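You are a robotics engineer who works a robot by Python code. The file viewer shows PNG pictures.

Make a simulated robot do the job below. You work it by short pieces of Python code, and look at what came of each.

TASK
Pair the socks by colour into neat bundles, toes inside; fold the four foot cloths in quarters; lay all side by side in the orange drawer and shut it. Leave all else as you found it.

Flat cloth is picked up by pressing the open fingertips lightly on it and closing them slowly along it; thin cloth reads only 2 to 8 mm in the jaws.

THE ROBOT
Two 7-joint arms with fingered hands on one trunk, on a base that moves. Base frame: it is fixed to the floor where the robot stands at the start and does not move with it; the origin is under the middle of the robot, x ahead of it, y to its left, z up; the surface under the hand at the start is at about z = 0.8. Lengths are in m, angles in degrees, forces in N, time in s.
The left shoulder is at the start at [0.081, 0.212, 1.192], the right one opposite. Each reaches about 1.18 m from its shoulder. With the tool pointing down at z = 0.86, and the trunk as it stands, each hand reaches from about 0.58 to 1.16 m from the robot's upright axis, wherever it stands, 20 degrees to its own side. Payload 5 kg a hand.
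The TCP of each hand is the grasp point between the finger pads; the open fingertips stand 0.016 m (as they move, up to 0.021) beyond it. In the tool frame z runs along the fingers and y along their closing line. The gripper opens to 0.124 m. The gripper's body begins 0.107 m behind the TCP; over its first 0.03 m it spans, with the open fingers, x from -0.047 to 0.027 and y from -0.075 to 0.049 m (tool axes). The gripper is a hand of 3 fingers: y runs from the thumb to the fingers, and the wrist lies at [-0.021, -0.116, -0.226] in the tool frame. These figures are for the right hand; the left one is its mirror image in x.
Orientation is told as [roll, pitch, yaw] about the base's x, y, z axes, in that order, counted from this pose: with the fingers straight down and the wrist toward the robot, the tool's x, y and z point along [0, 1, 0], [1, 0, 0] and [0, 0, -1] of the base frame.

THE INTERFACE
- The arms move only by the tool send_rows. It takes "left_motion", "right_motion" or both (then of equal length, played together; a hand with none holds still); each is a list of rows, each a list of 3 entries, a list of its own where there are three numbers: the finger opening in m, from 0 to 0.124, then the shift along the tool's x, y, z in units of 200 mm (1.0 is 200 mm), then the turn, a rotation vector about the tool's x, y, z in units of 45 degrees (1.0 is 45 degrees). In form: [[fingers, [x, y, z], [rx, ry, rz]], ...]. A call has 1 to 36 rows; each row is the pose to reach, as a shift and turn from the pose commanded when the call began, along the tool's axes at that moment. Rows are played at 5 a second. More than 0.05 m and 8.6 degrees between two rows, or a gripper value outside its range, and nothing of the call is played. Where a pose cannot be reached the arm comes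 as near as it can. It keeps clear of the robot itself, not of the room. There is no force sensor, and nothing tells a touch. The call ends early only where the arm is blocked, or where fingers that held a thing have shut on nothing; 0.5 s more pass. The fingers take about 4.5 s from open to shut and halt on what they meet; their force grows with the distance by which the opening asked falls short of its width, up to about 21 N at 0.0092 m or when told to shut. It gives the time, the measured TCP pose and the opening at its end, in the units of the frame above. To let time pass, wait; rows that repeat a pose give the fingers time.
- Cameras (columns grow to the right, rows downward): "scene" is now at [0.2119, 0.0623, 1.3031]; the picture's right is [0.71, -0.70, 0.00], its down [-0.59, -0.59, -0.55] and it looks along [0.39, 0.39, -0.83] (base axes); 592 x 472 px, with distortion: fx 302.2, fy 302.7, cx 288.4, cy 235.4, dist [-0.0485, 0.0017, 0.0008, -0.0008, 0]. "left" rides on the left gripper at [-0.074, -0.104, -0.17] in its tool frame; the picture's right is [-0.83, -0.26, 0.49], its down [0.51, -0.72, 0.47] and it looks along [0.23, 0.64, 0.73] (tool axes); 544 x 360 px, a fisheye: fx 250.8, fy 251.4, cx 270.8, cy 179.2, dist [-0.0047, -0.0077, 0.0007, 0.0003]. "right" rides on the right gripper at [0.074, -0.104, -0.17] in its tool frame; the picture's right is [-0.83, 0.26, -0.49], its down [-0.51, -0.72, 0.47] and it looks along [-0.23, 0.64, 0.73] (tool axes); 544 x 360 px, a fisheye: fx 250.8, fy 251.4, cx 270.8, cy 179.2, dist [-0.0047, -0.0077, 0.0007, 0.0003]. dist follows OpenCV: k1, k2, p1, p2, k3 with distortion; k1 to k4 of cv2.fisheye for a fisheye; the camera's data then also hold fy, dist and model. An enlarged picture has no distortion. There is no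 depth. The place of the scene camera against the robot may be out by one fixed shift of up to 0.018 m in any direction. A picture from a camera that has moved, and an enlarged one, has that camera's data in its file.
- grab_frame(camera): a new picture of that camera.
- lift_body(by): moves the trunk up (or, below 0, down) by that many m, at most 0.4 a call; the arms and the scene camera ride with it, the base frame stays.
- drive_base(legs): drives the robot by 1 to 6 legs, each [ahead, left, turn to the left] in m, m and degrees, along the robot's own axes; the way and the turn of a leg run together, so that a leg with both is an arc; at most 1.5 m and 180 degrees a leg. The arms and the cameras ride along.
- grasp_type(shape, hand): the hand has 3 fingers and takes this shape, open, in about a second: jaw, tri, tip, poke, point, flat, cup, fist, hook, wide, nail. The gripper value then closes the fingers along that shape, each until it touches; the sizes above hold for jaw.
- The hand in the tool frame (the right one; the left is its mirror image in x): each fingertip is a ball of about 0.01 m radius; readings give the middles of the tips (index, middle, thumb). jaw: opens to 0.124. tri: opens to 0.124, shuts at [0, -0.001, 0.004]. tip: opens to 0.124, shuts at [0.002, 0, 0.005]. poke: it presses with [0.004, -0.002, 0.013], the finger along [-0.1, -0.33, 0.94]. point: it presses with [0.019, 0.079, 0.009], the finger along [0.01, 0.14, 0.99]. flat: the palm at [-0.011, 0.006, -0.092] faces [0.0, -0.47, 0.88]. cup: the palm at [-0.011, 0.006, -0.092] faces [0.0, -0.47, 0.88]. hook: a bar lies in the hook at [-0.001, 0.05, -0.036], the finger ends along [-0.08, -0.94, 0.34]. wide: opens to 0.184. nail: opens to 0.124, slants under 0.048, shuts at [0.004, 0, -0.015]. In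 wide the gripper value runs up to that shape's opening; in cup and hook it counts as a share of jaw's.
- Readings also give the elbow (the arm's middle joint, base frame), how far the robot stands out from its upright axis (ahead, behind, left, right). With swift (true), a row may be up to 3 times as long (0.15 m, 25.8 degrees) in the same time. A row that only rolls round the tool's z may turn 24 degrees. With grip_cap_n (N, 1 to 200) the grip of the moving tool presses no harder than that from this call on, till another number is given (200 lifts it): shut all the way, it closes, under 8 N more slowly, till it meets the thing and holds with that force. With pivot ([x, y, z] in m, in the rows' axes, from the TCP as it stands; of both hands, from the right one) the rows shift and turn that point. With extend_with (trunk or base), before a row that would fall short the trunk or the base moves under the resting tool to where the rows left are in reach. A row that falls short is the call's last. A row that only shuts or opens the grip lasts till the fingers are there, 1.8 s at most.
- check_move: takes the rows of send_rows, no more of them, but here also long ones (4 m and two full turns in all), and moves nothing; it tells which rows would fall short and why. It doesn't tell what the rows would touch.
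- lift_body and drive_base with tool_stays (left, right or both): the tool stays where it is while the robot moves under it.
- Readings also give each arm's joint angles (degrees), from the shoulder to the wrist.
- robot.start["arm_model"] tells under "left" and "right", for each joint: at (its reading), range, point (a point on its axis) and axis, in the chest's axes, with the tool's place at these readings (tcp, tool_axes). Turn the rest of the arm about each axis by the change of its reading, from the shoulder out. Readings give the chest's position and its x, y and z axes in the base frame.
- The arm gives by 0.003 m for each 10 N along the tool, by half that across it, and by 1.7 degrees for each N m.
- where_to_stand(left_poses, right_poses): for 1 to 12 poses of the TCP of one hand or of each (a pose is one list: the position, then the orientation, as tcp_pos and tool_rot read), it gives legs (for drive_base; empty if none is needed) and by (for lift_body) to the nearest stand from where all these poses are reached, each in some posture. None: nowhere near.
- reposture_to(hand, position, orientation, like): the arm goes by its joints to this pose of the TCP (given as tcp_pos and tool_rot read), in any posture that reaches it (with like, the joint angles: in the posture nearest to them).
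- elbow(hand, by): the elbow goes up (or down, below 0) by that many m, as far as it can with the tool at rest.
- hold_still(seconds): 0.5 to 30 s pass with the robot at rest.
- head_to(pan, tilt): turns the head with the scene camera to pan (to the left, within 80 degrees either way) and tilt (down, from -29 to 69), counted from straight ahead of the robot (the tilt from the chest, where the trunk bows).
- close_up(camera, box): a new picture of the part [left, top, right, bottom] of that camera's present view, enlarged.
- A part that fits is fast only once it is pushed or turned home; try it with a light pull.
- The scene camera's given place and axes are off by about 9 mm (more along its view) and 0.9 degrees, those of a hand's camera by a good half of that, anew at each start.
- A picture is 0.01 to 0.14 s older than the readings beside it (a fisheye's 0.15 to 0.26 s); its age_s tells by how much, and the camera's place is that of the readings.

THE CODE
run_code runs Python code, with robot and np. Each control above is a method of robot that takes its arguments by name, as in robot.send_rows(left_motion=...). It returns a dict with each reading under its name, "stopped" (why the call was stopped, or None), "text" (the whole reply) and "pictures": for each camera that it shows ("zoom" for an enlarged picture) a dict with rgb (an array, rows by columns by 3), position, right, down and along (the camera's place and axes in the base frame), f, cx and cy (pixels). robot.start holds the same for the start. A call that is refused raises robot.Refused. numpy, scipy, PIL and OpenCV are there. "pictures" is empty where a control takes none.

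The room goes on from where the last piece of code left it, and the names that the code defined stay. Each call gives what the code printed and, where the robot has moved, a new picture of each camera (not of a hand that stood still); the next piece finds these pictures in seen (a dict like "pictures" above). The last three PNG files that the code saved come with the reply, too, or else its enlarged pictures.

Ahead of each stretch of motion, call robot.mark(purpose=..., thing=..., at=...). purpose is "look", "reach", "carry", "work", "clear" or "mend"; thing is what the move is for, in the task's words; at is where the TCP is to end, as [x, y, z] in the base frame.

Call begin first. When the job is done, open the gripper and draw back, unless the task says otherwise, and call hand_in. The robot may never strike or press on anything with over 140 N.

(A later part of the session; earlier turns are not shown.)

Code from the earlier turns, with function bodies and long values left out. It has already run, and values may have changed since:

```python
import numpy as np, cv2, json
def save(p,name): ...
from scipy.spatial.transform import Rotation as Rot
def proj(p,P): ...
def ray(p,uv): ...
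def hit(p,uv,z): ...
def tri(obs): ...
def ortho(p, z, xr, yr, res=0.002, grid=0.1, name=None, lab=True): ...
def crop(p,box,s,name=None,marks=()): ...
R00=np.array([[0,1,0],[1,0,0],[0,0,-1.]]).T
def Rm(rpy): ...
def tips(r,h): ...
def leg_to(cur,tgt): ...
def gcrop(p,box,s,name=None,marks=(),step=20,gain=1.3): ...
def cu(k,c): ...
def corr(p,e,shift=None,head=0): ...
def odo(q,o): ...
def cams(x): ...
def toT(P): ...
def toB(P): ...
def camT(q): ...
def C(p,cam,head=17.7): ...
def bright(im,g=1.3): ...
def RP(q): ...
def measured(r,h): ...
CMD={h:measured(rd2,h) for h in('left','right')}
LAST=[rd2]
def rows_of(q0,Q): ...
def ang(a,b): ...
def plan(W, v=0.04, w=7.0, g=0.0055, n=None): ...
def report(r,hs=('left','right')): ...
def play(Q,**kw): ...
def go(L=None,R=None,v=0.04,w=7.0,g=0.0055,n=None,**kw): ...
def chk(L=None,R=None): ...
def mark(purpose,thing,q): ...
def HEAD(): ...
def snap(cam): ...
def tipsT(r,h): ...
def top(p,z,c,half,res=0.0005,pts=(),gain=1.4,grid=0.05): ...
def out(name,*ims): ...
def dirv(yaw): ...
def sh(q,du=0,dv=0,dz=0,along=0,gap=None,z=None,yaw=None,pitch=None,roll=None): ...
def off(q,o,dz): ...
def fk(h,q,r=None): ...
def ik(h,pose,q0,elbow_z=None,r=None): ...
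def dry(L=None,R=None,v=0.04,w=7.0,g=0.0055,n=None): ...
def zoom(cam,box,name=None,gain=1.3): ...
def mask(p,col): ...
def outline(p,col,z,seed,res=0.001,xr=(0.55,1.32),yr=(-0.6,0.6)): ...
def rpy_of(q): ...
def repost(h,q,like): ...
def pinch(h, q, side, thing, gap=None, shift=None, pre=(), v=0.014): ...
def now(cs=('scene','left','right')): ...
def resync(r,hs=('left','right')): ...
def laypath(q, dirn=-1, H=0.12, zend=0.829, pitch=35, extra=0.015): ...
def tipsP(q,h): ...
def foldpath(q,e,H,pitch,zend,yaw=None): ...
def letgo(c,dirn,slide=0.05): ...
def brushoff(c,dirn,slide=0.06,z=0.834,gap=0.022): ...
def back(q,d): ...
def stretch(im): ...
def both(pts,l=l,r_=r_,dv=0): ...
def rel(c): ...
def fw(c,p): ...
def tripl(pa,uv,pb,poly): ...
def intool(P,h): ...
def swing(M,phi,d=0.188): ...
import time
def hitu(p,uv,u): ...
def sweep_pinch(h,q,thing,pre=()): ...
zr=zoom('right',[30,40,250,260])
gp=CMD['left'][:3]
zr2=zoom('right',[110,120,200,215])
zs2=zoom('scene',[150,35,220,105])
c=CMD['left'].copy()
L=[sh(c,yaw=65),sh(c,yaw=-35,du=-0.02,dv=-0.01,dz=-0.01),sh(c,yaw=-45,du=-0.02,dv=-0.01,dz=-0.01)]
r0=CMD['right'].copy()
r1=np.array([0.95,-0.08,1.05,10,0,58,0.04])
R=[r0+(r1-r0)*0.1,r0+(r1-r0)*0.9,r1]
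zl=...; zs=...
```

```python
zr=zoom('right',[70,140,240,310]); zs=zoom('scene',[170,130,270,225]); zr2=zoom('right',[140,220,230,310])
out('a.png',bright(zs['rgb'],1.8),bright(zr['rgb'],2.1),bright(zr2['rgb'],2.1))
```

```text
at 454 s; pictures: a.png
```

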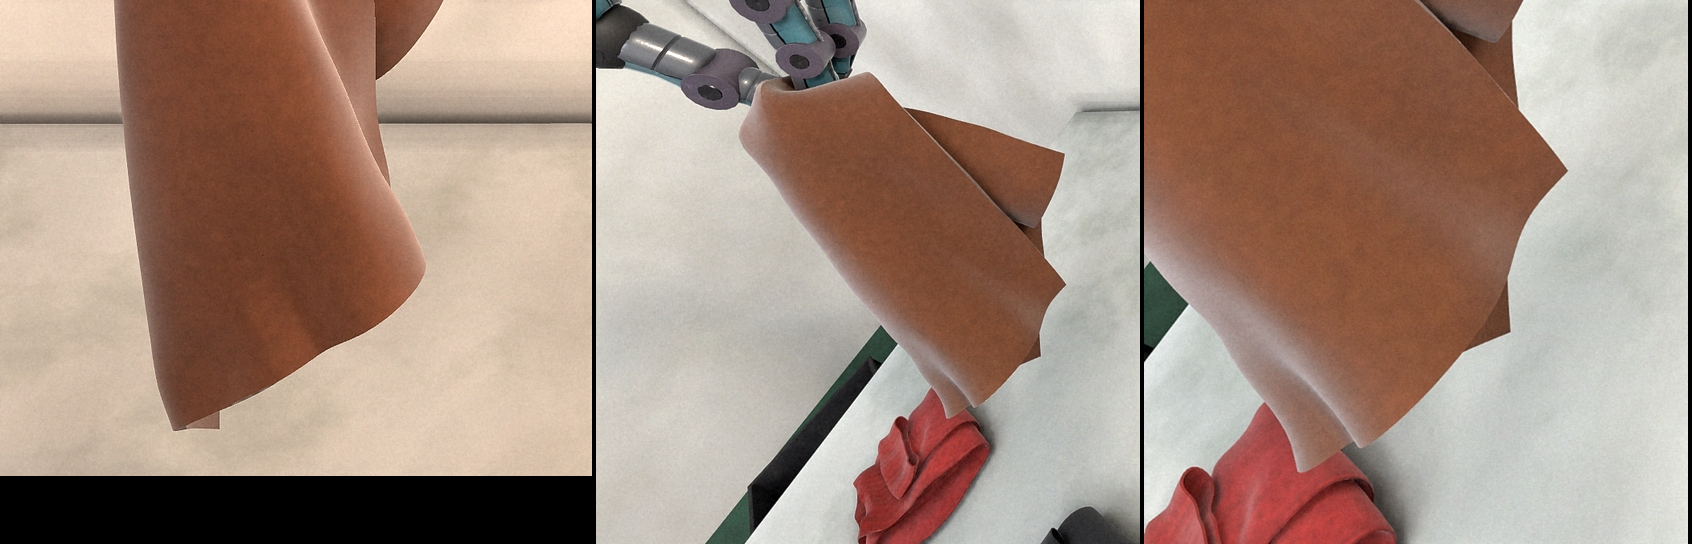

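```python
c=CMD['left'].copy()
L=[sh(c,yaw=-55,roll=8,dz=0.01),np.array([0.94,0.12,1.215,-112,0,55,0]),np.array([0.94,0.12,1.22,-120,0,62,0])]
if dry(L,n=[3,12,4]):
    mark('work','brown foot cloth',L[-1]); go(L=L,n=[3,12,4]); time.sleep(2)
    zs=zoom('scene',[130,0,330,220]); pl=snap('left'); zr=zoom('right',[40,90,260,310])
    out('a.png',bright(zs['rgb'],1.7),bright(zr['rgb'],2.0))
```

```text
19 rows: every row is in reach
left t=458.3 pos [0.9408 0.1196 1.2197] ypr [-120.    -0.1   61.8] gap 0.0084 err mm [ 0.8 -0.4 -0.3] tip bottoms [1.2001 1.2215 1.2083]
at 459 s; pictures: scene, left, a.png
```

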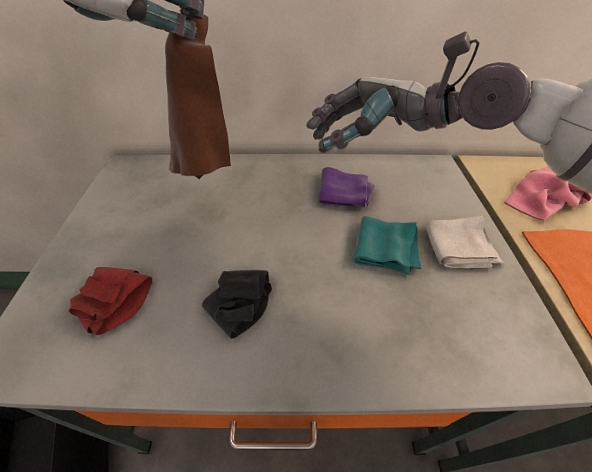

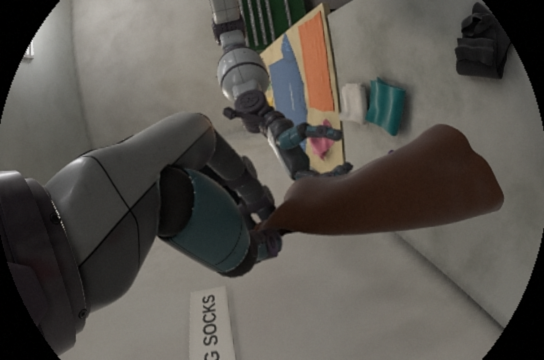

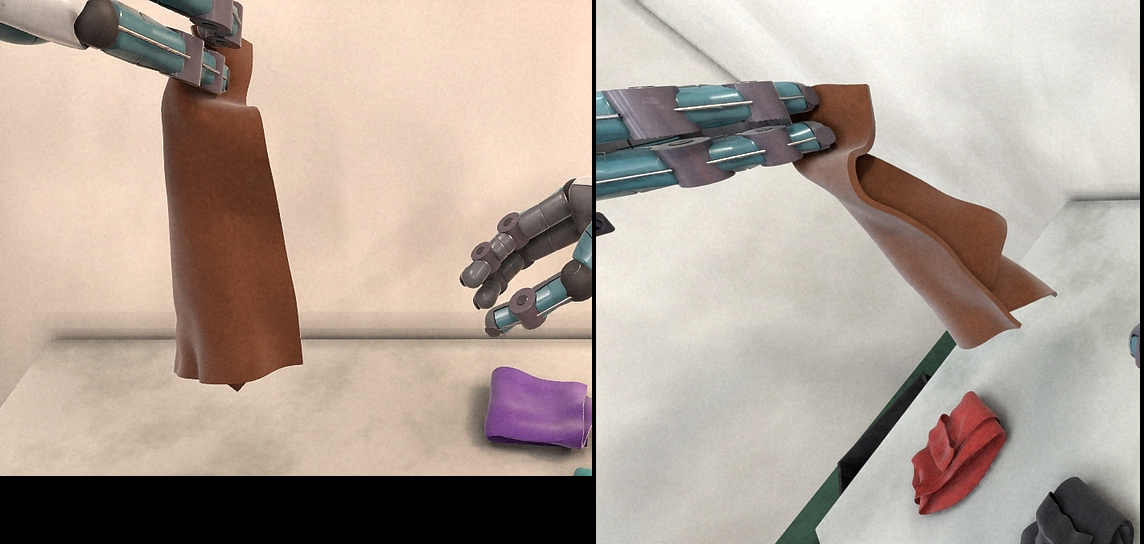

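```python
zs=zoom('scene',[160,100,260,190]); zr=zoom('right',[150,150,250,250]); zl=zoom('left',[380,100,520,240])
out('a.png',bright(zs['rgb'],1.7),bright(zr['rgb'],2.1),bright(zl['rgb'],2.0))
```

```text
at 459 s; pictures: a.png
```

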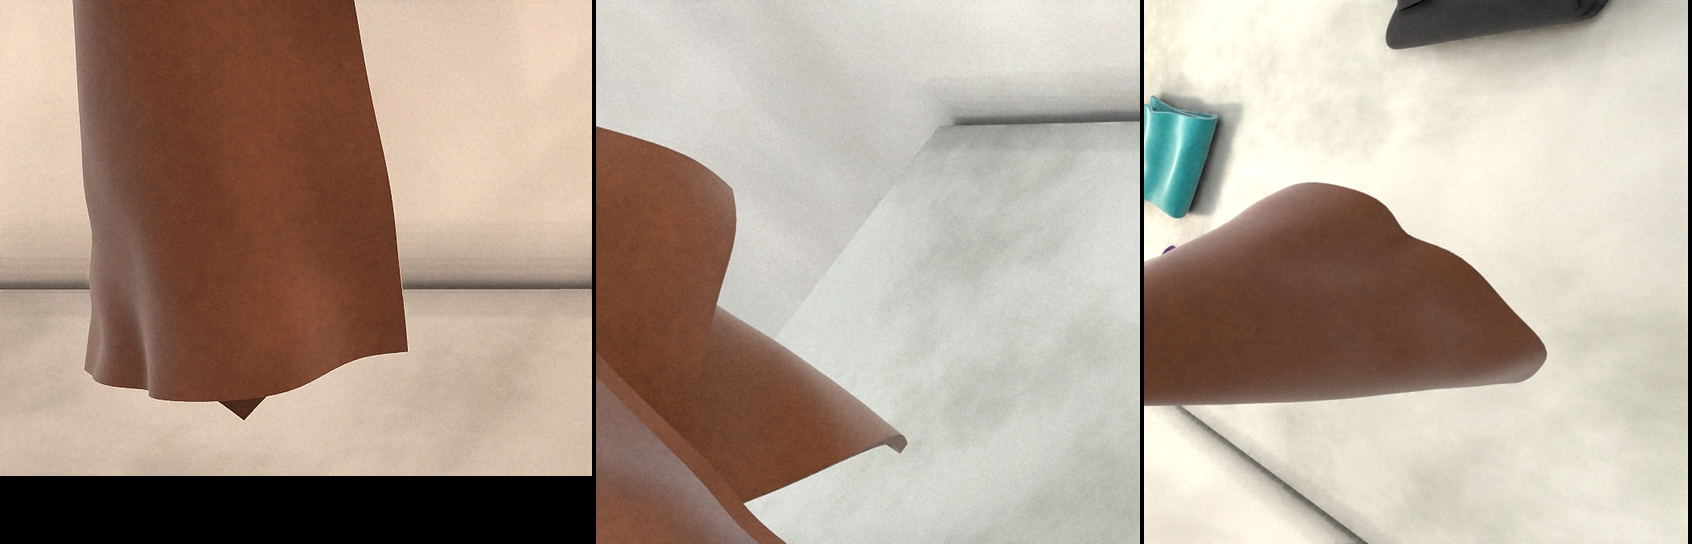

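```python
zr=zoom('right',[100,150,230,280]); out('a.png',bright(zr['rgb'],2.1))
pr=snap('right')
for nm,uv in (('side',(408,351)),('low',(244,419))):
    d=ray(zs,uv); print(nm,[(np.round(zs['position']+d*(u-zs['position'][0])/d[0],3),proj(zr,zs['position']+d*(u-zs['position'][0])/d[0]).round()) for u in (0.90,0.93,0.96,0.99)])
```

```text
side [(array([0.9  , 0.074, 1.019]), array([351., 408.])), (array([0.93 , 0.08 , 0.999]), array([421., 362.])), (array([0.96 , 0.086, 0.978]), array([479., 324.])), (array([0.99 , 0.093, 0.957]), array([527., 292.]))]
low [(array([0.9  , 0.132, 0.993]), array([321., 407.])), (array([0.93 , 0.143, 0.97 ]), array([382., 367.])), (array([0.96 , 0.153, 0.948]), array([432., 334.])), (array([0.99 , 0.164, 0.925]), array([475., 306.]))]
at 459 s; pictures: a.png
```

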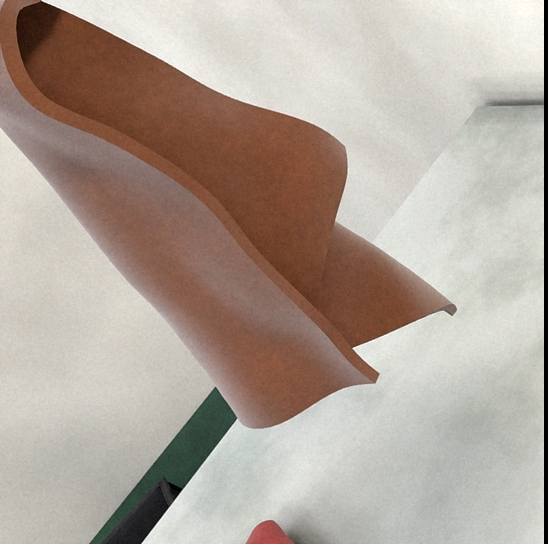

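```python
Cn,res=tri([(zs,(408,351)),(zr,(377,381))]); print(Cn,res,np.linalg.norm(Cn-CMD['left'][:3]))
up=[(377,378),(352,349),(300,297),(250,252),(205,197),(160,155),(100,125)]; lo=[(376,383),(345,386),(315,402),(285,421),(255,429)]
U=[];Lo=[]
for uv in ((404,310),(399,260),(392,200),(378,120)): P,e=tripl(zs,uv,zr,up); U.append(P); print('up',P,e)
for uv in ((370,355),(335,370),(300,387),(260,398)): P,e=tripl(zs,uv,zr,lo); Lo.append(P); print('lo',P,e)
def gripframe(Cn,Pu,Pl,h):
    a=(Pu-Cn)/np.linalg.norm(Pu-Cn); b=Pl-Cn; ang_=np.degrees(np.arccos(a@b/np.linalg.norm(b))); b=b-a*(a@b); b/=np.linalg.norm(b)
    x=a if h=='right' else -a; Rm=np.c_[x,np.cross(b,x),b]
    e=Rot.from_matrix(Rm@R00.T).as_euler('ZYX',degrees=True); return Cn+0.019*a+0.016*b,e,ang_
print(gripframe(Cn,U[1],Lo[1],'right'),gripframe(Cn,U[2],Lo[2],'right'))
```

```text
[0.913  0.077  1.0122] [array([-2.6, -4.5]), array([2.1, 3.5])] 0.21393007082675675
up [0.916  0.076  1.0244] 0.3
up [0.9184 0.0754 1.0414] 0.0
up [0.9206 0.0749 1.0612] 0.4
up [0.9228 0.0756 1.0863] 0.2
lo [0.9119 0.0889 1.0098] 0.0
lo [0.9118 0.1016 1.004 ] 0.0
lo [0.9126 0.1149 0.9967] 0.0
lo [0.8903 0.1219 1.0087] 0.0
(array([0.9168, 0.0919, 1.0316]), array([-0.7052, 10.4126, 92.886 ]), np.float64(111.58026663363783)) (array([0.9169, 0.0921, 1.0315]), array([-2.9807,  8.9328, 91.8649]), np.float64(114.37644931779255))
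at 459 s; pictures: none, as the robot has not moved
```

```python
g=np.array([0.916,0.093,1.027,0,8,80,0.038]); Rg=RP(g)
pre=g.copy(); pre[:3]-=0.06*Rg[:,2]
if dry(R=[pre,g],v=[0.03,0.015]):
    mark('reach','brown foot cloth',g); go(R=[pre,g],v=[0.03,0.015])
    zs=zoom('scene',[170,100,290,200]); zr=zoom('right',[190,150,340,300]); zl=zoom('left',[330,90,490,250])
    out('a.png',bright(zs['rgb'],1.7),bright(zr['rgb'],2.0),bright(zl['rgb'],1.9))
```

```text
10 rows: every row is in reach
right t=462.0 pos [0.9164 0.0927 1.0271] ypr [-0.1  7.8 79.8] gap 0.0374 err mm [ 0.4 -0.3  0.1] tip bottoms [1.0213 0.9963 1.0211]
at 462 s; pictures: scene, right, a.png
```

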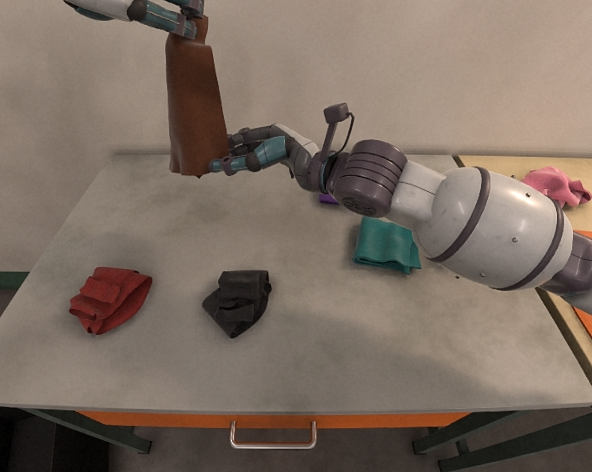

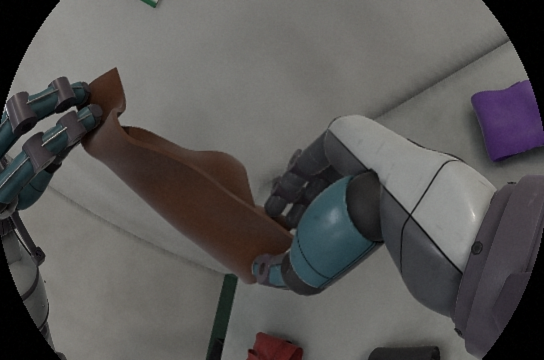

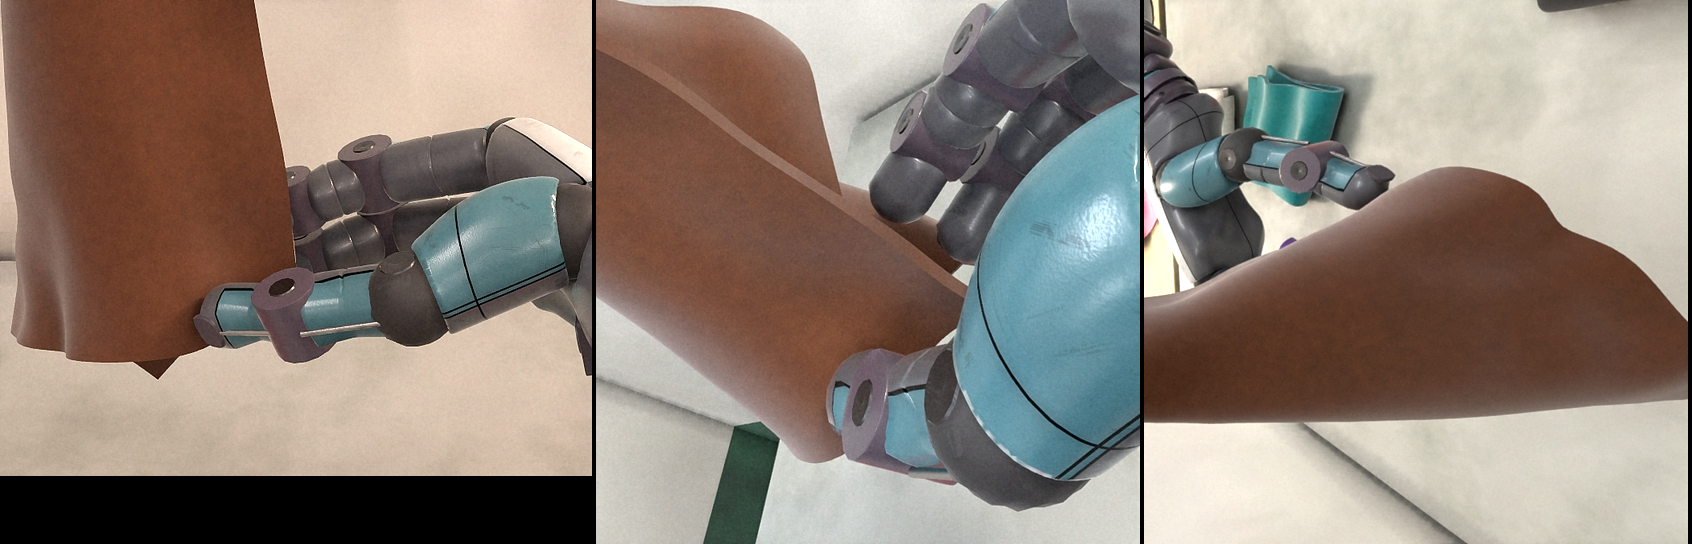

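```python
c=CMD['right'].copy(); b=sh(c,gap=0)
r=go(R=[b,b],n=[8,2],grip_cap_n=12)
if r['right_finger_gap']>0.0008:
    L=[np.array([0.94,0.175,1.185,-105,0,45,0]),np.array([0.935,0.20,1.11,-75,0,10,0]),np.array([0.93,0.15,1.03,-45,0,-25,0])]
    R=[np.array([0.92,0.045,1.065,0,5,58,0]),np.array([0.925,0.025,1.13,0,0,22,0]),np.array([0.925,0.04,1.175,0,0,-8,0])]
    L2=[sh(L[-1],gap=0.018,yaw=-40,roll=-30),np.array([0.945,0.21,1.0,-20,0,-58,0.04])]
    if dry(L+L2,R+[R[-1]]*2,v=0.03):
        mark('work','brown foot cloth',R[-1]); go(L=L+L2,R=R+[R[-1]]*2,v=0.03,g=0.005); time.sleep(2)
        zs=zoom('scene',[150,30,350,250]); zl=zoom('left',[250,100,480,330]); zr=zoom('right',[90,140,310,340])
        out('a.png',bright(zs['rgb'],1.7),bright(zl['rgb'],1.9),bright(zr['rgb'],1.9))
```

```text
right t=467.1 pos [0.9164 0.0928 1.0271] ypr [-0.1  7.8 79.8] gap 0.0096 err mm [ 0.4 -0.2  0.1] tip bottoms [1.023  0.999  1.0187]
28 rows: every row is in reach
left t=473.8 pos [0.9456 0.209  0.9995] ypr [-19.8   0.  -57.8] gap 0.0389 err mm [ 0.6 -1.  -0.5] tip bottoms [0.9931 0.9737 0.9877]
right t=473.8 pos [0.925  0.0395 1.1746] ypr [-0.2 -0.2 -7.8] gap 0.0065 err mm [ 0.  -0.5 -0.4] tip bottoms [1.1585 1.1634 1.1631]
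at 477 s; pictures: scene, right, left, a.png
```

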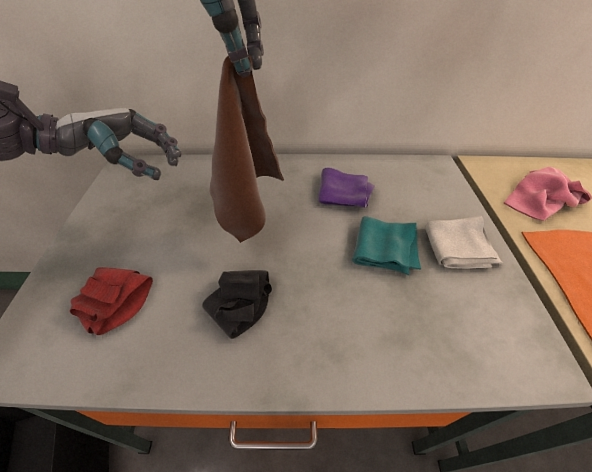

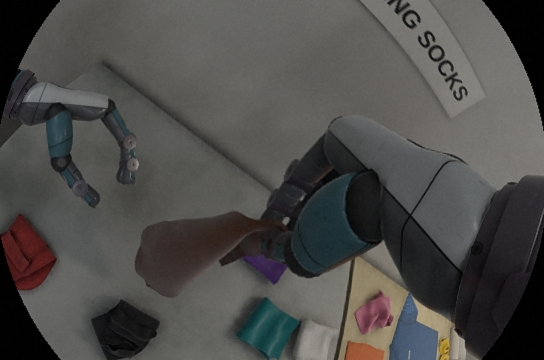

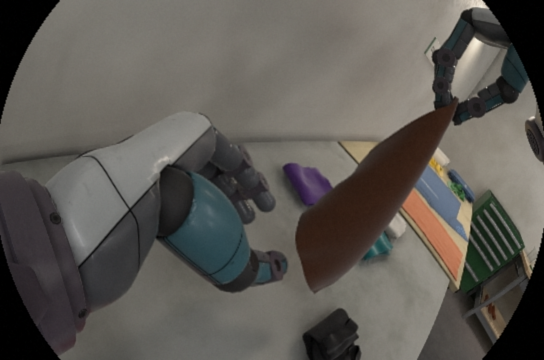

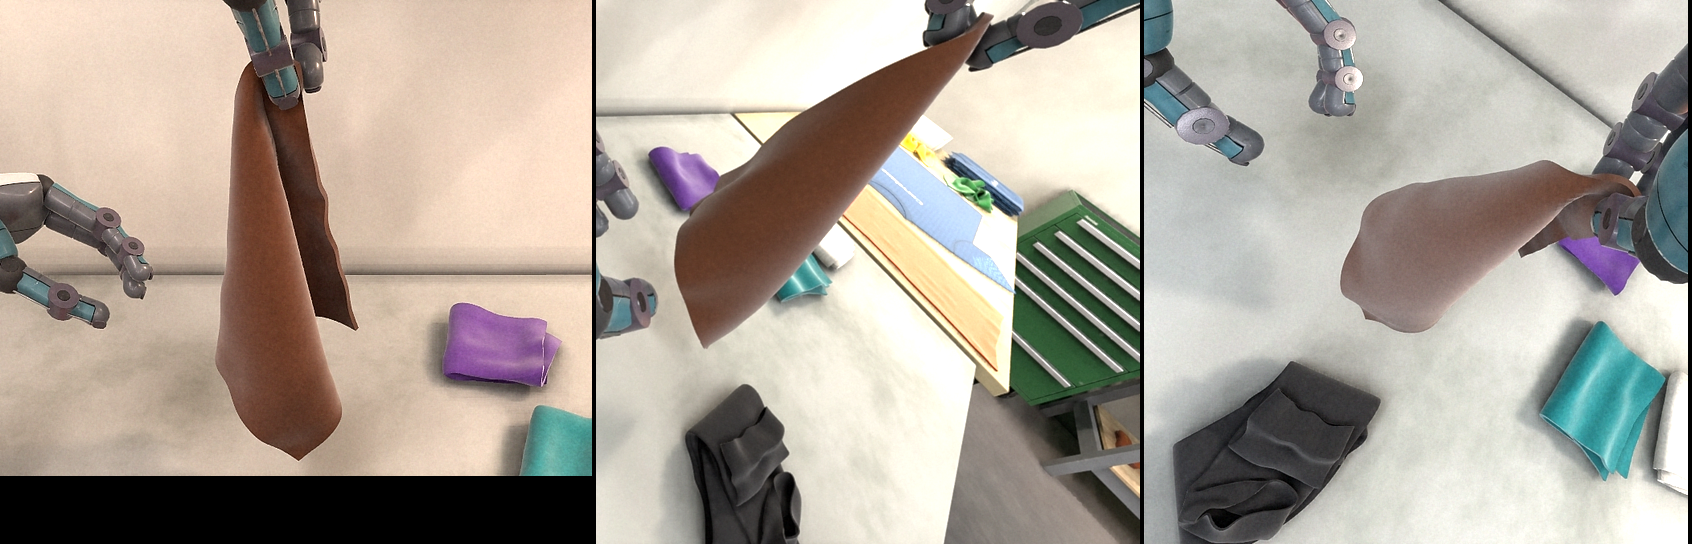

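```python
c=CMD['right'].copy(); e=sh(c,yaw=75,roll=-35,dz=0.01)
R=[c+(e-c)*0.12,c+(e-c)*0.88,e,e]; l0=CMD['left'].copy(); l1=np.array([0.99,0.20,0.99,-30,0,-62,0.038]); L=[l0+(l1-l0)*0.12,l0+(l1-l0)*0.88,l1,l1]
if dry(L,R,n=[3,9,4,2]):
    mark('reach','brown foot cloth',l1); go(L=L,R=R,n=[3,9,4,2]); time.sleep(2)
    zs=zoom('scene',[170,70,330,250]); zl=zoom('left',[260,130,440,310]); zr=zoom('right',[90,140,310,340])
    out('a.png',bright(zs['rgb'],1.7),bright(zl['rgb'],2.0),bright(zr['rgb'],1.9))
```

```text
18 rows: every row is in reach
left t=481.4 pos [0.9912 0.1999 0.9892] ypr [-30.1   0.1 -61.9] gap 0.0396 err mm [ 1.2 -0.1 -0.8] tip bottoms [0.9835 0.9631 0.9777]
right t=481.4 pos [0.9252 0.0405 1.1847] ypr [ 75.   -0.2 -35. ] gap 0.0065 err mm [ 0.2  0.5 -0.3] tip bottoms [1.1659 1.1812 1.1726]
at 484 s; pictures: scene, right, left, a.png
```

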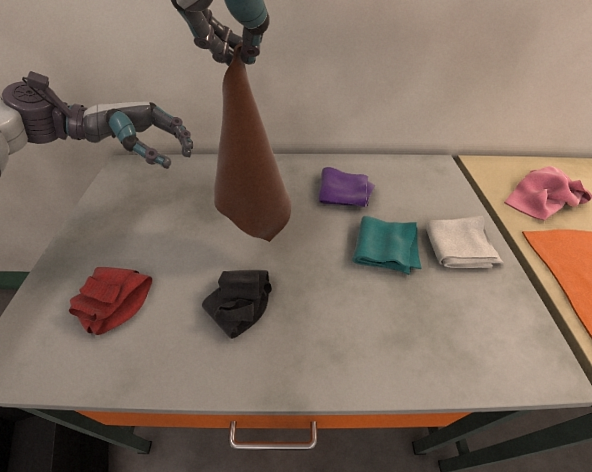

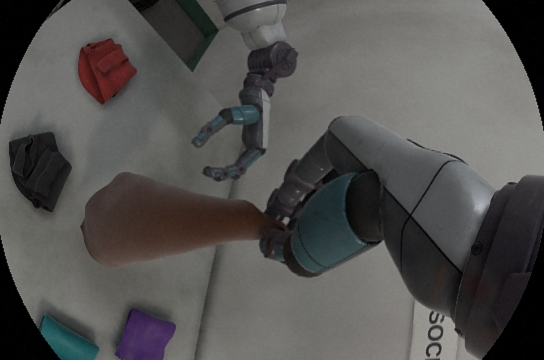

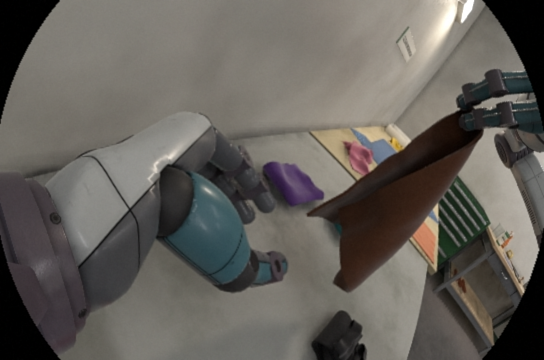

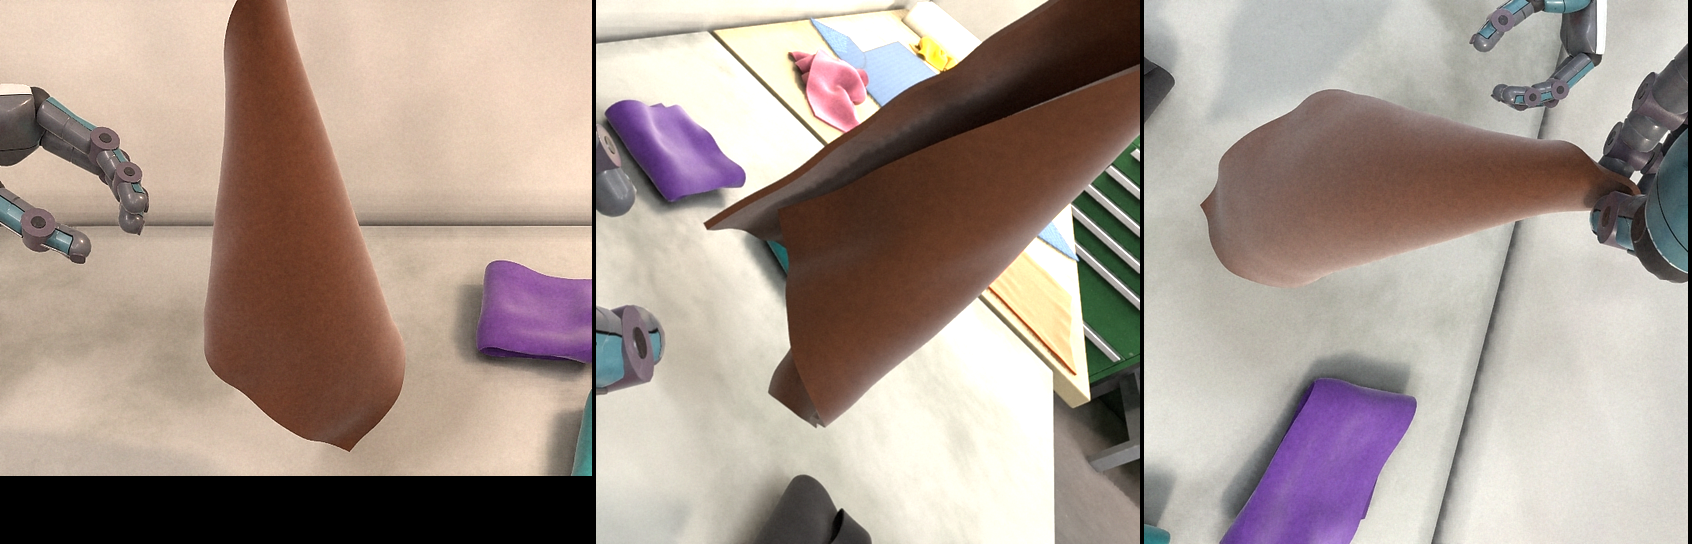

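```python
gp=CMD['right'][:3]
for uv in ((183,209),(110,224)):
    d=ray(zl,uv); d=d/np.linalg.norm(d)
    for t in np.arange(0.28,0.44,0.03):
        P=zl['position']+t*d; print(P.round(3),np.linalg.norm(P-gp).round(3),proj(zs,P).round())
    print()
print(zl['position'])
dry(R=[sh(CMD['right'],yaw=120)]); print(LAST[0]['right_joint angles'])
```

```text
[0.961 0.105 1.004] 0.196 [216. 225.]
[0.961 0.079 0.99 ] 0.203 [256. 242.]
[0.962 0.053 0.975] 0.213 [294. 258.]
[0.962 0.026 0.961] 0.227 [331. 274.]
[ 0.962 -0.     0.947] 0.245 [367. 289.]
[ 0.962 -0.026  0.932] 0.264 [402. 304.]

[0.979 0.122 0.978] 0.229 [203. 243.]
[0.981 0.097 0.961] 0.238 [240. 260.]
[0.983 0.073 0.944] 0.25 [275. 277.]
[0.985 0.048 0.927] 0.265 [308. 292.]
[0.987 0.024 0.91 ] 0.282 [340. 307.]
[ 0.989 -0.001  0.893] 0.302 [371. 322.]

[0.9599 0.3515 1.1375]
7 rows: every row is in reach
[136.6, 36.5, -83.4, 117.6, 72.3, -64.1, 2.3]
at 485 s; pictures: scene
```

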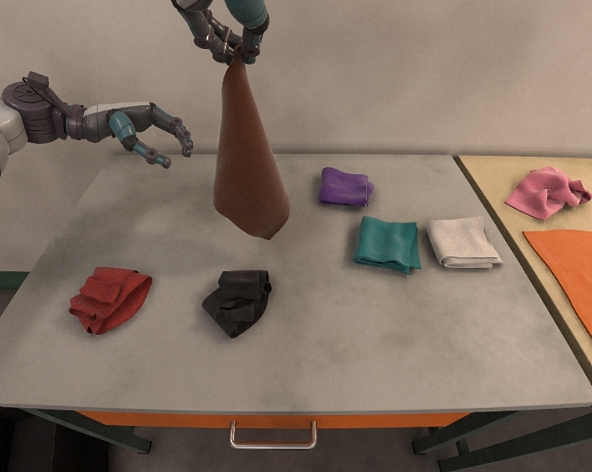

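```python
c=CMD['right'].copy(); e=sh(c,yaw=120)
R=[c+(e-c)*0.12,c+(e-c)*0.88,e,e]
go(R=R,n=[2,6,3,2]); time.sleep(2)
zs=zoom('scene',[170,100,310,250]); zl=zoom('left',[260,150,410,300]); zr=zoom('right',[60,130,260,330])
out('a.png',bright(zs['rgb'],1.7),bright(zl['rgb'],2.1),bright(zr['rgb'],1.9))
```

```text
right t=487.5 pos [0.9251 0.04   1.1848] ypr [119.9  -0.1 -35.3] gap 0.0065 err mm [ 0.1  0.  -0.2] tip bottoms [1.1665 1.1814 1.1729]
at 488 s; pictures: scene, right, a.png
```

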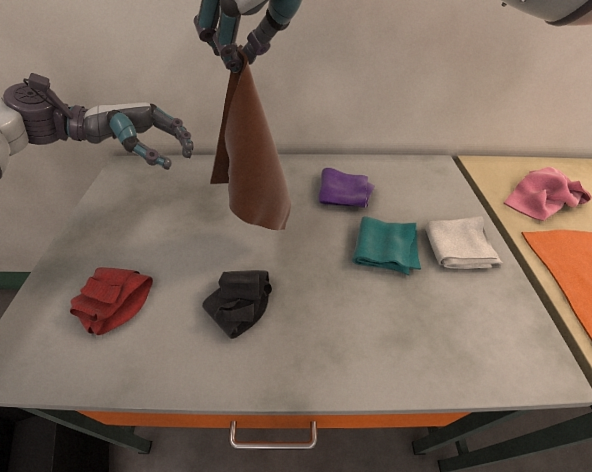

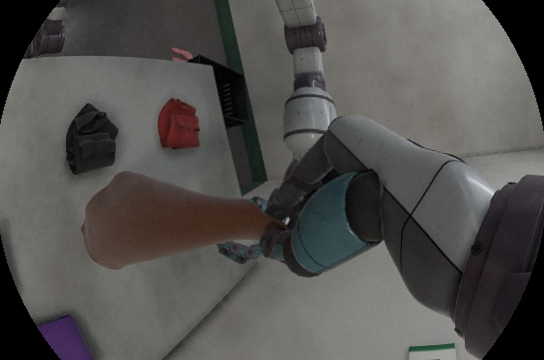

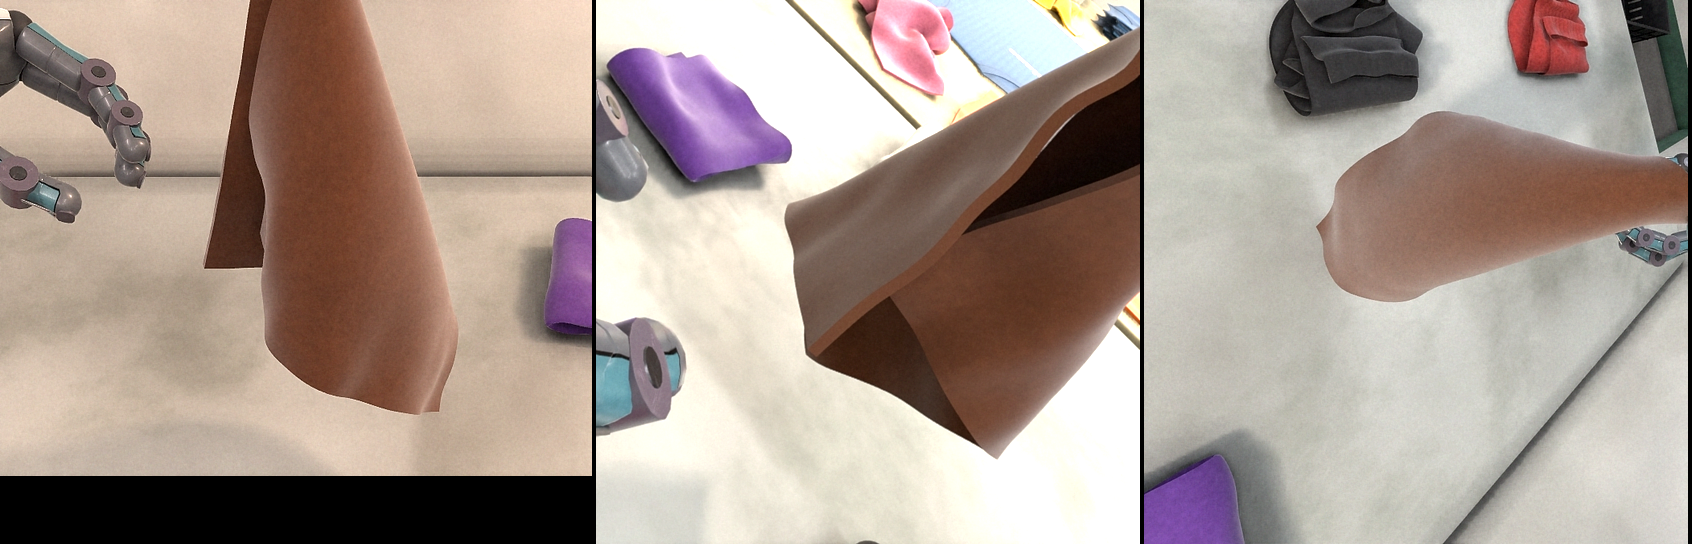

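```python
Cn,res=tri([(zs,(205,267)),(zl,(214,356))]); print(Cn,res,np.linalg.norm(Cn-CMD['right'][:3]))
up=[(212,353),(250,322),(300,283),(350,242),(400,190),(450,138),(500,92)]; lo=[(210,352),(204,310),(198,270),(196,240),(190,210)]
U=[];Lo=[]
for uv in ((210,235),(216,195),(226,145),(238,80)): P,e=tripl(zs,uv,zl,up); U.append(P); print('up',P,e)
for uv in ((220,268),(240,268),(260,267)): P,e=tripl(zs,uv,zl,lo); Lo.append(P); print('lo',P,e)
print(gripframe(Cn,U[1],Lo[1],'left'),gripframe(Cn,U[2],Lo[2],'left'))
print('inner corner?',tri([(zs,(262,238)),(zl,(288,288))]))
```

```text
[0.9261 0.1245 0.9629] [array([-2. ,  3.2]), array([ 0.9, -6.5])] 0.23768727285276464
up [0.9254 0.1153 0.9888] 0.4
up [0.9254 0.1069 1.0157] 0.1
up [0.9282 0.0966 1.0448] 0.4
up [0.9313 0.0847 1.0799] 0.3
lo [0.9322 0.1159 0.9596] 0.2
lo [0.9367 0.105  0.9561] 0.3
lo [0.9416 0.0939 0.9528] 0.0
(array([0.9331, 0.105 , 0.9765]), array([ 25.6765,  -8.9582, -73.7465]), np.float64(90.92988375683414)) (array([0.9335, 0.1048, 0.976 ]), array([ 24.7783,  -6.8163, -72.3654]), np.float64(88.8090632552226))
inner corner? (array([0.9249, 0.0875, 0.9834]), [array([-2.3,  4.7]), array([ 1.4, -7.9])])
at 488 s; pictures: none, as the robot has not moved
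```

```python
g=np.array([0.9315,0.1075,0.977,12,-5,-72,0.032]); Rg=RP(g)
ing=g.copy(); ing[:3]+=0.003*Rg[:,1]; pre=ing.copy(); pre[:3]-=0.055*Rg[:,2]
if dry(L=[pre,ing],v=[0.03,0.015]):
    mark('reach','brown foot cloth',g); go(L=[pre,ing],v=[0.03,0.015])
    zs=zoom('scene',[170,120,280,220]); zl=zoom('left',[200,150,350,300])
    out('a.png',bright(zs['rgb'],1.7),bright(zl['rgb'],2.1))
```

```text
14 rows: every row is in reach
left t=491.7 pos [0.9355 0.1074 0.9762] ypr [ 12.2  -5.  -72. ] gap 0.0312 err mm [ 1.1 -0.8 -1.1] tip bottoms [0.9741 0.9519 0.9623]
at 492 s; pictures: scene, left, a.png
```

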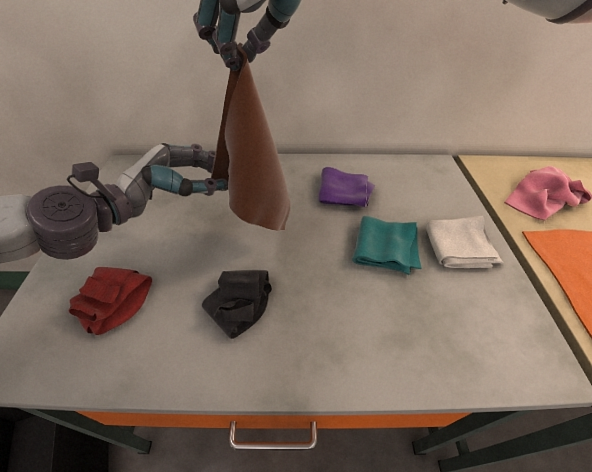

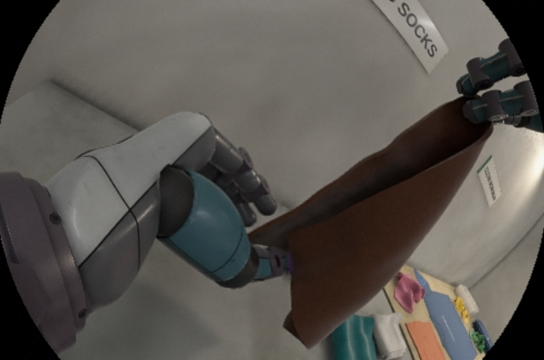

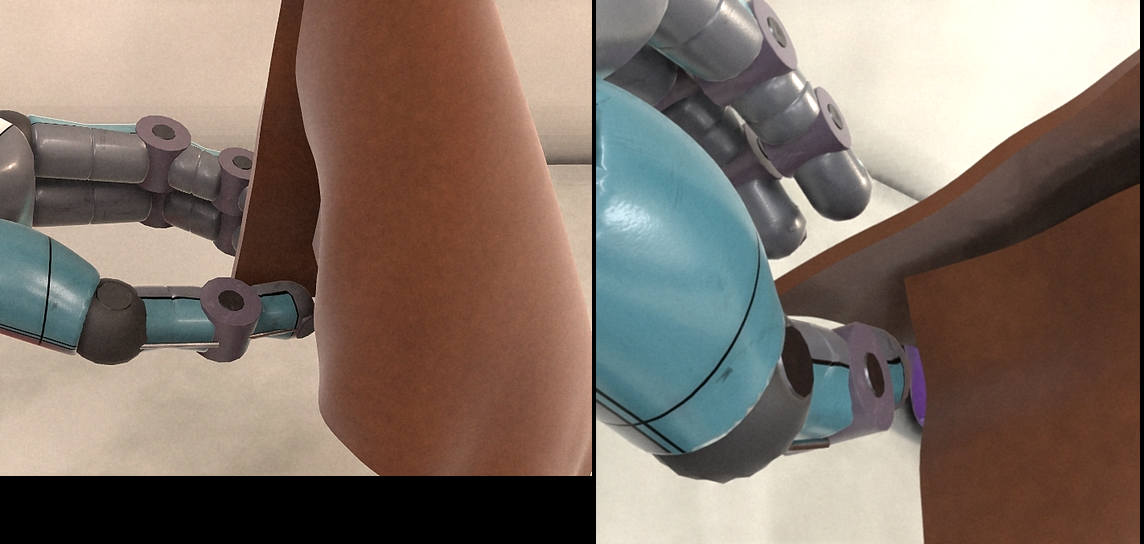

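```python
c=CMD['left'].copy(); Rg=RP(c); b=sh(c,gap=0); b[:3]-=0.003*Rg[:,1]
def sw2(M,az,el,d):
    o=d/2*np.array([np.cos(np.radians(el))*np.cos(np.radians(az)),np.cos(np.radians(el))*np.sin(np.radians(az)),np.sin(np.radians(el))]); return np.array(M)+o,np.array(M)-o
L=[];R=[]
for M,az,el,d,(ly,lr),(ry,rr) in (((0.955,0.11,1.09),45,-55,0.208,(-35,-55),(112,-44)),((0.98,0.16,1.085),15,-25,0.206,(-72,-27),(98,-58)),((0.99,0.205,1.07),0,0,0.21,(-90,-4),(90,-70))):
    a,b_=sw2(M,az,el,d); L.append(np.array([*a,ly,0,lr,0])); R.append(np.array([*b_,ry,0,rr,0]))
def lay(l,r_,pts):
    L=[];R=[]
    for v,z,p in pts:
        a=l.copy();b=r_.copy();a[1]=b[1]=v;a[2]=b[2]=z;a[4]=-p;b[4]=p;L.append(a);R.append(b)
    return L,R
L2,R2=lay(L[-1],R[-1],[(0.22,1.04,0),(0.19,1.015,0),(0.13,0.982,0),(0.08,0.94,0),(0.09,0.915,8),(0.13,0.888,20),(0.17,0.862,30),(0.2,0.843,35)])
L2.append(sh(L2[-1],dv=0.05,pitch=-24)); R2.append(sh(R2[-1],dv=0.045,du=-0.015,pitch=24))
ok=dry([b]+L+L2,[CMD['right']]+R+R2,v=0.03,g=0.02)
if ok:
    r=go(L=[b,b],n=[7,2],grip_cap_n=12)
    if r['left_finger_gap']>0.0008:
        mark('carry','brown foot cloth',R[-1]); go(L=L,R=R,v=0.03,w=6); time.sleep(1.5)
        zs=zoom('scene',[90,70,290,260]); out('a.png',bright(zs['rgb'],1.7))
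```

```text
39 rows: every row is in reach
left t=495.0 pos [0.9321 0.1074 0.9766] ypr [ 12.2  -5.  -72. ] gap 0.0026 err mm [ 0.6 -0.1 -0.4] tip bottoms [0.9734 0.9507 0.9655]
left t=500.2 pos [1.0959 0.2043 1.0691] ypr [-90.2   0.   -4.1] gap 0.0017 err mm [ 0.9 -0.7 -0.9] tip bottoms [1.0545 1.0539 1.0563]
right t=500.2 pos [0.8842 0.2053 1.0698] ypr [ 90.    0.  -70.1] gap 0.0058 err mm [-0.8  0.3 -0.2] tip bottoms [1.0513 1.0739 1.059 ]
at 501 s; pictures: scene, right, left, a.png
```

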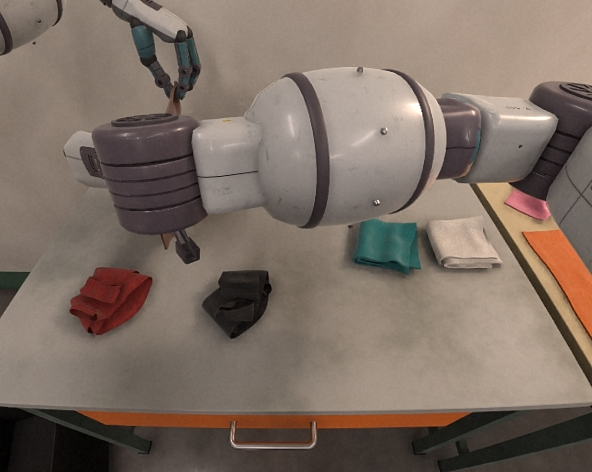

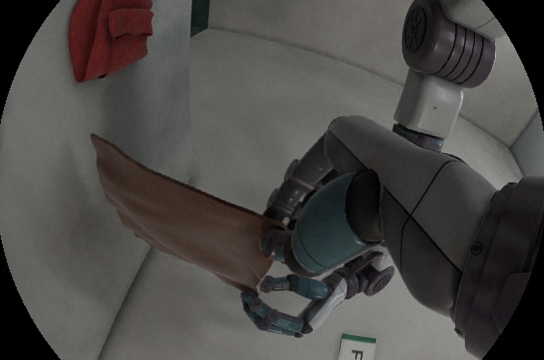

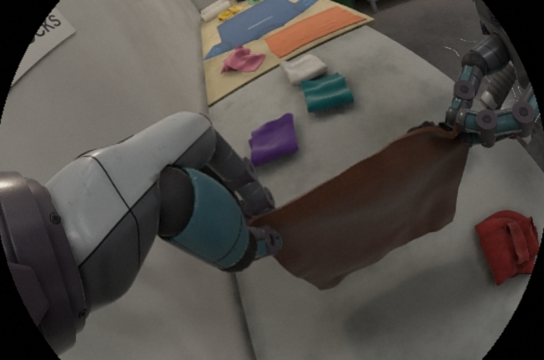

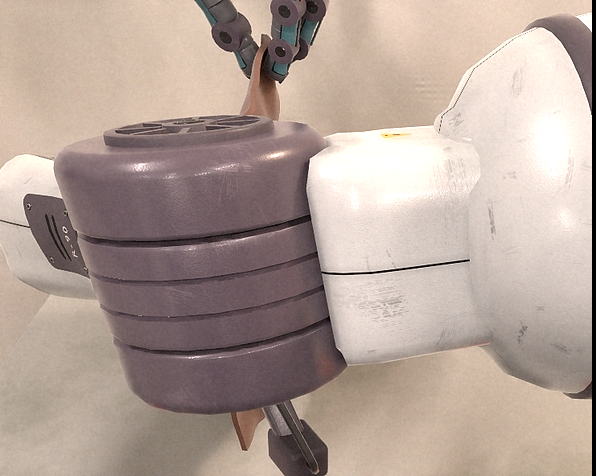

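```python
pl=snap('left'); pr=snap('right')
print('near bottom',tri([(pl,(452,222)),(pr,(92,134))])); print('far bottom',tri([(pl,(322,289)),(pr,(135,235))]))
l,r_=CMD['left'].copy(),CMD['right'].copy(); l[0]+=0.004; r_[0]+=0.006
L,R=lay(l,r_,[(0.192,1.045,0),(0.15,1.018,0),(0.088,0.984,2),(0.035,0.94,5)])
if dry(L,R,v=0.02):
    mark('work','brown foot cloth',R[-1]); go(L=L,R=R,v=0.02); time.sleep(1.5)
    zs=zoom('scene',[130,130,330,290]); zl=zoom('left',[250,110,500,360])
    out('a.png',bright(zs['rgb'],1.6),bright(zl['rgb'],1.9)); out('b.png',top(zs,0.806,(0.99,0.1),0.16,0.0006,gain=1.6),top(zl,0.806,(0.99,0.1),0.16,0.0006,gain=1.9))
```

```text
near bottom (array([0.8712, 0.2316, 0.8465]), [array([0.2, 0.1]), array([-0.1,  0.3])])
far bottom (array([1.1105, 0.2238, 0.8396]), [array([0.1, 0. ]), array([-0. ,  0.1])])
11 rows: every row is in reach
left t=503.4 pos [1.0997 0.0331 0.9396] ypr [-90.2  -5.1  -4.1] gap 0.0017 err mm [ 0.7 -1.9 -0.4] tip bottoms [0.926  0.9249 0.9261]
right t=503.4 pos [0.8903 0.0345 0.9402] ypr [ 89.9   4.8 -70.2] gap 0.0058 err mm [-0.7 -0.5  0.2] tip bottoms [0.9206 0.9434 0.9301]
at 504 s; pictures: scene, right, left, a.png, b.png
```

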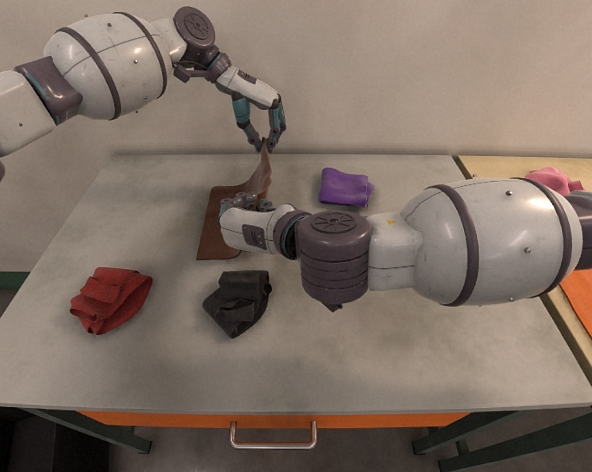

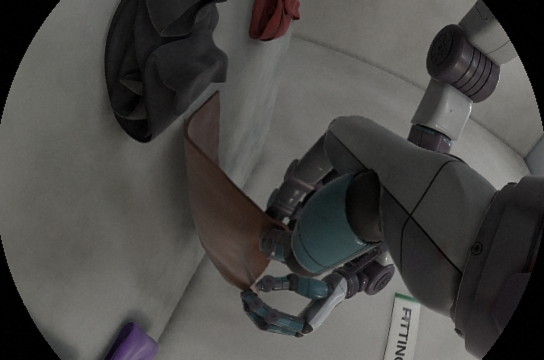

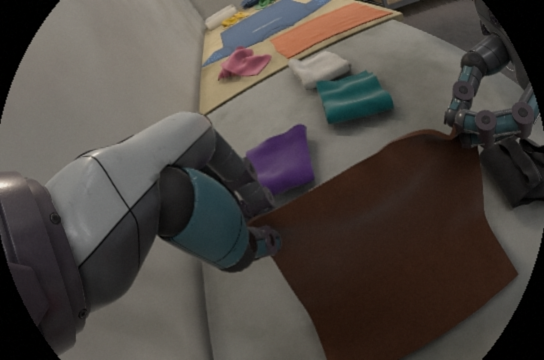

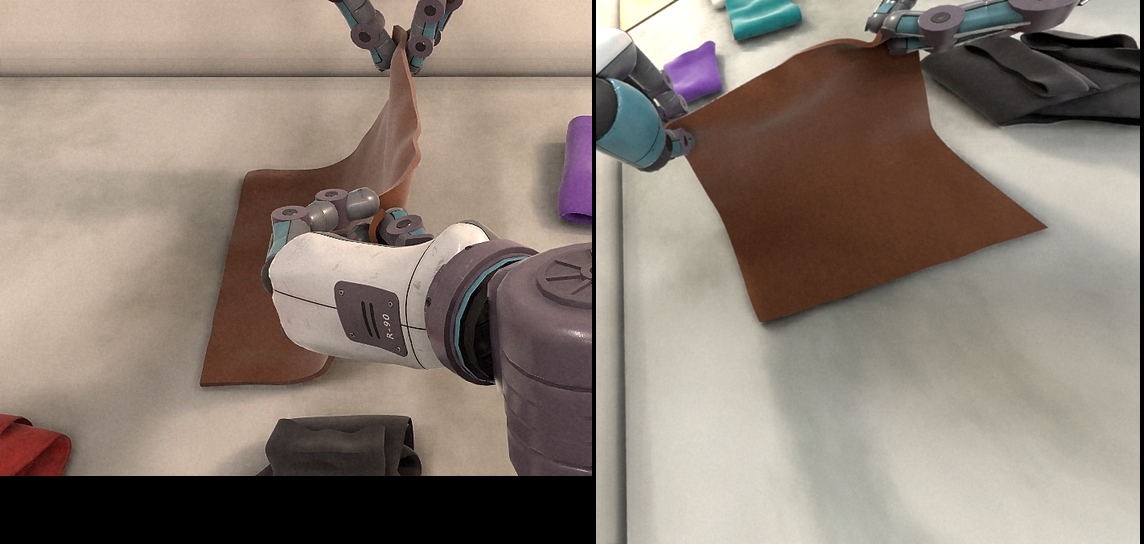

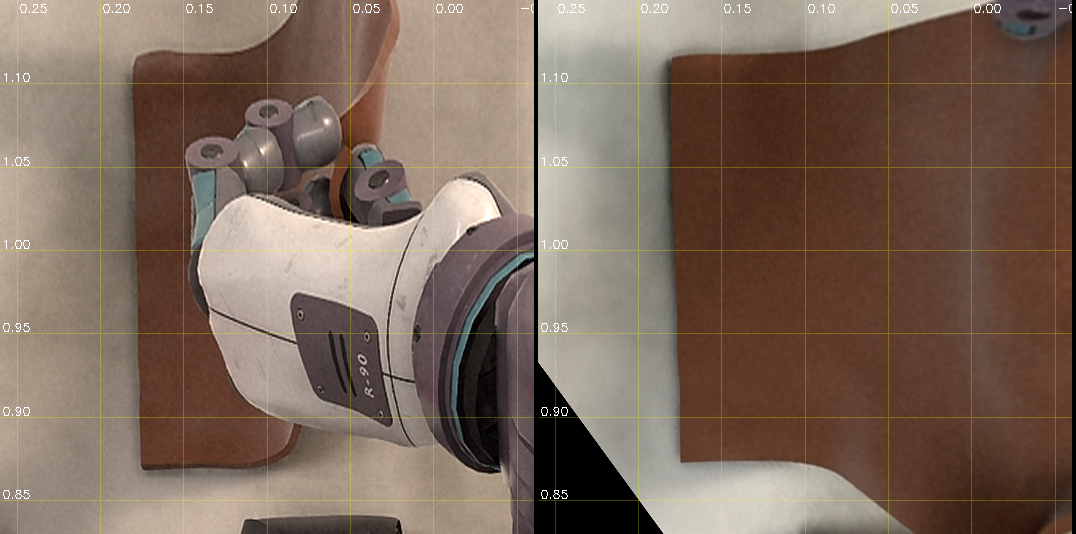

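```python
l,r_=CMD['left'].copy(),CMD['right'].copy()
L,R=lay(l,r_,[(0.046,0.917,12),(0.086,0.890,23),(0.126,0.865,32),(0.156,0.843,38)])
for k,q in enumerate(R): q[1]-=0.002*(k+1); q[2]+=0.001*(k+1); q[4]=min(q[4],34)
L3=rel(sh(L[-1])); L3[0][4]=-37; L3[1][4]=-34; L3[2][4]=-24
c=R[-1]; R3=[sh(c,dv=0.001,gap=0.012),sh(c,dv=0.002,gap=0.026,pitch=31),sh(c,du=-0.026,dv=0.022,dz=0.012,gap=0.03,pitch=26,roll=-62),sh(c,du=-0.035,dv=0.022,dz=0.075,gap=0.036,pitch=12,roll=-48)]
if dry(L+L3,R+R3,v=0.018,w=5):
    mark('work','brown foot cloth',R[-1]); go(L=L,R=R,v=0.018,w=5)
    zl=zoom('left',[230,60,530,360]); zr=zoom('right',[120,120,360,360]); out('a.png',bright(zl['rgb'],1.9),bright(zr['rgb'],2.0))
```

```text
21 rows: every row is in reach
left t=506.6 pos [1.0997 0.1565 0.8418] ypr [-90.1 -37.9  -3.7] gap 0.0017 err mm [ 0.7  0.5 -1.2] tip bottoms [0.8349 0.8323 0.8237]
right t=506.6 pos [0.891  0.1477 0.8471] ypr [ 90.1  33.9 -70. ] gap 0.0058 err mm [-0.  -0.3  0.1] tip bottoms [0.8228 0.8438 0.8412]
at 507 s; pictures: scene, right, left, a.png
```

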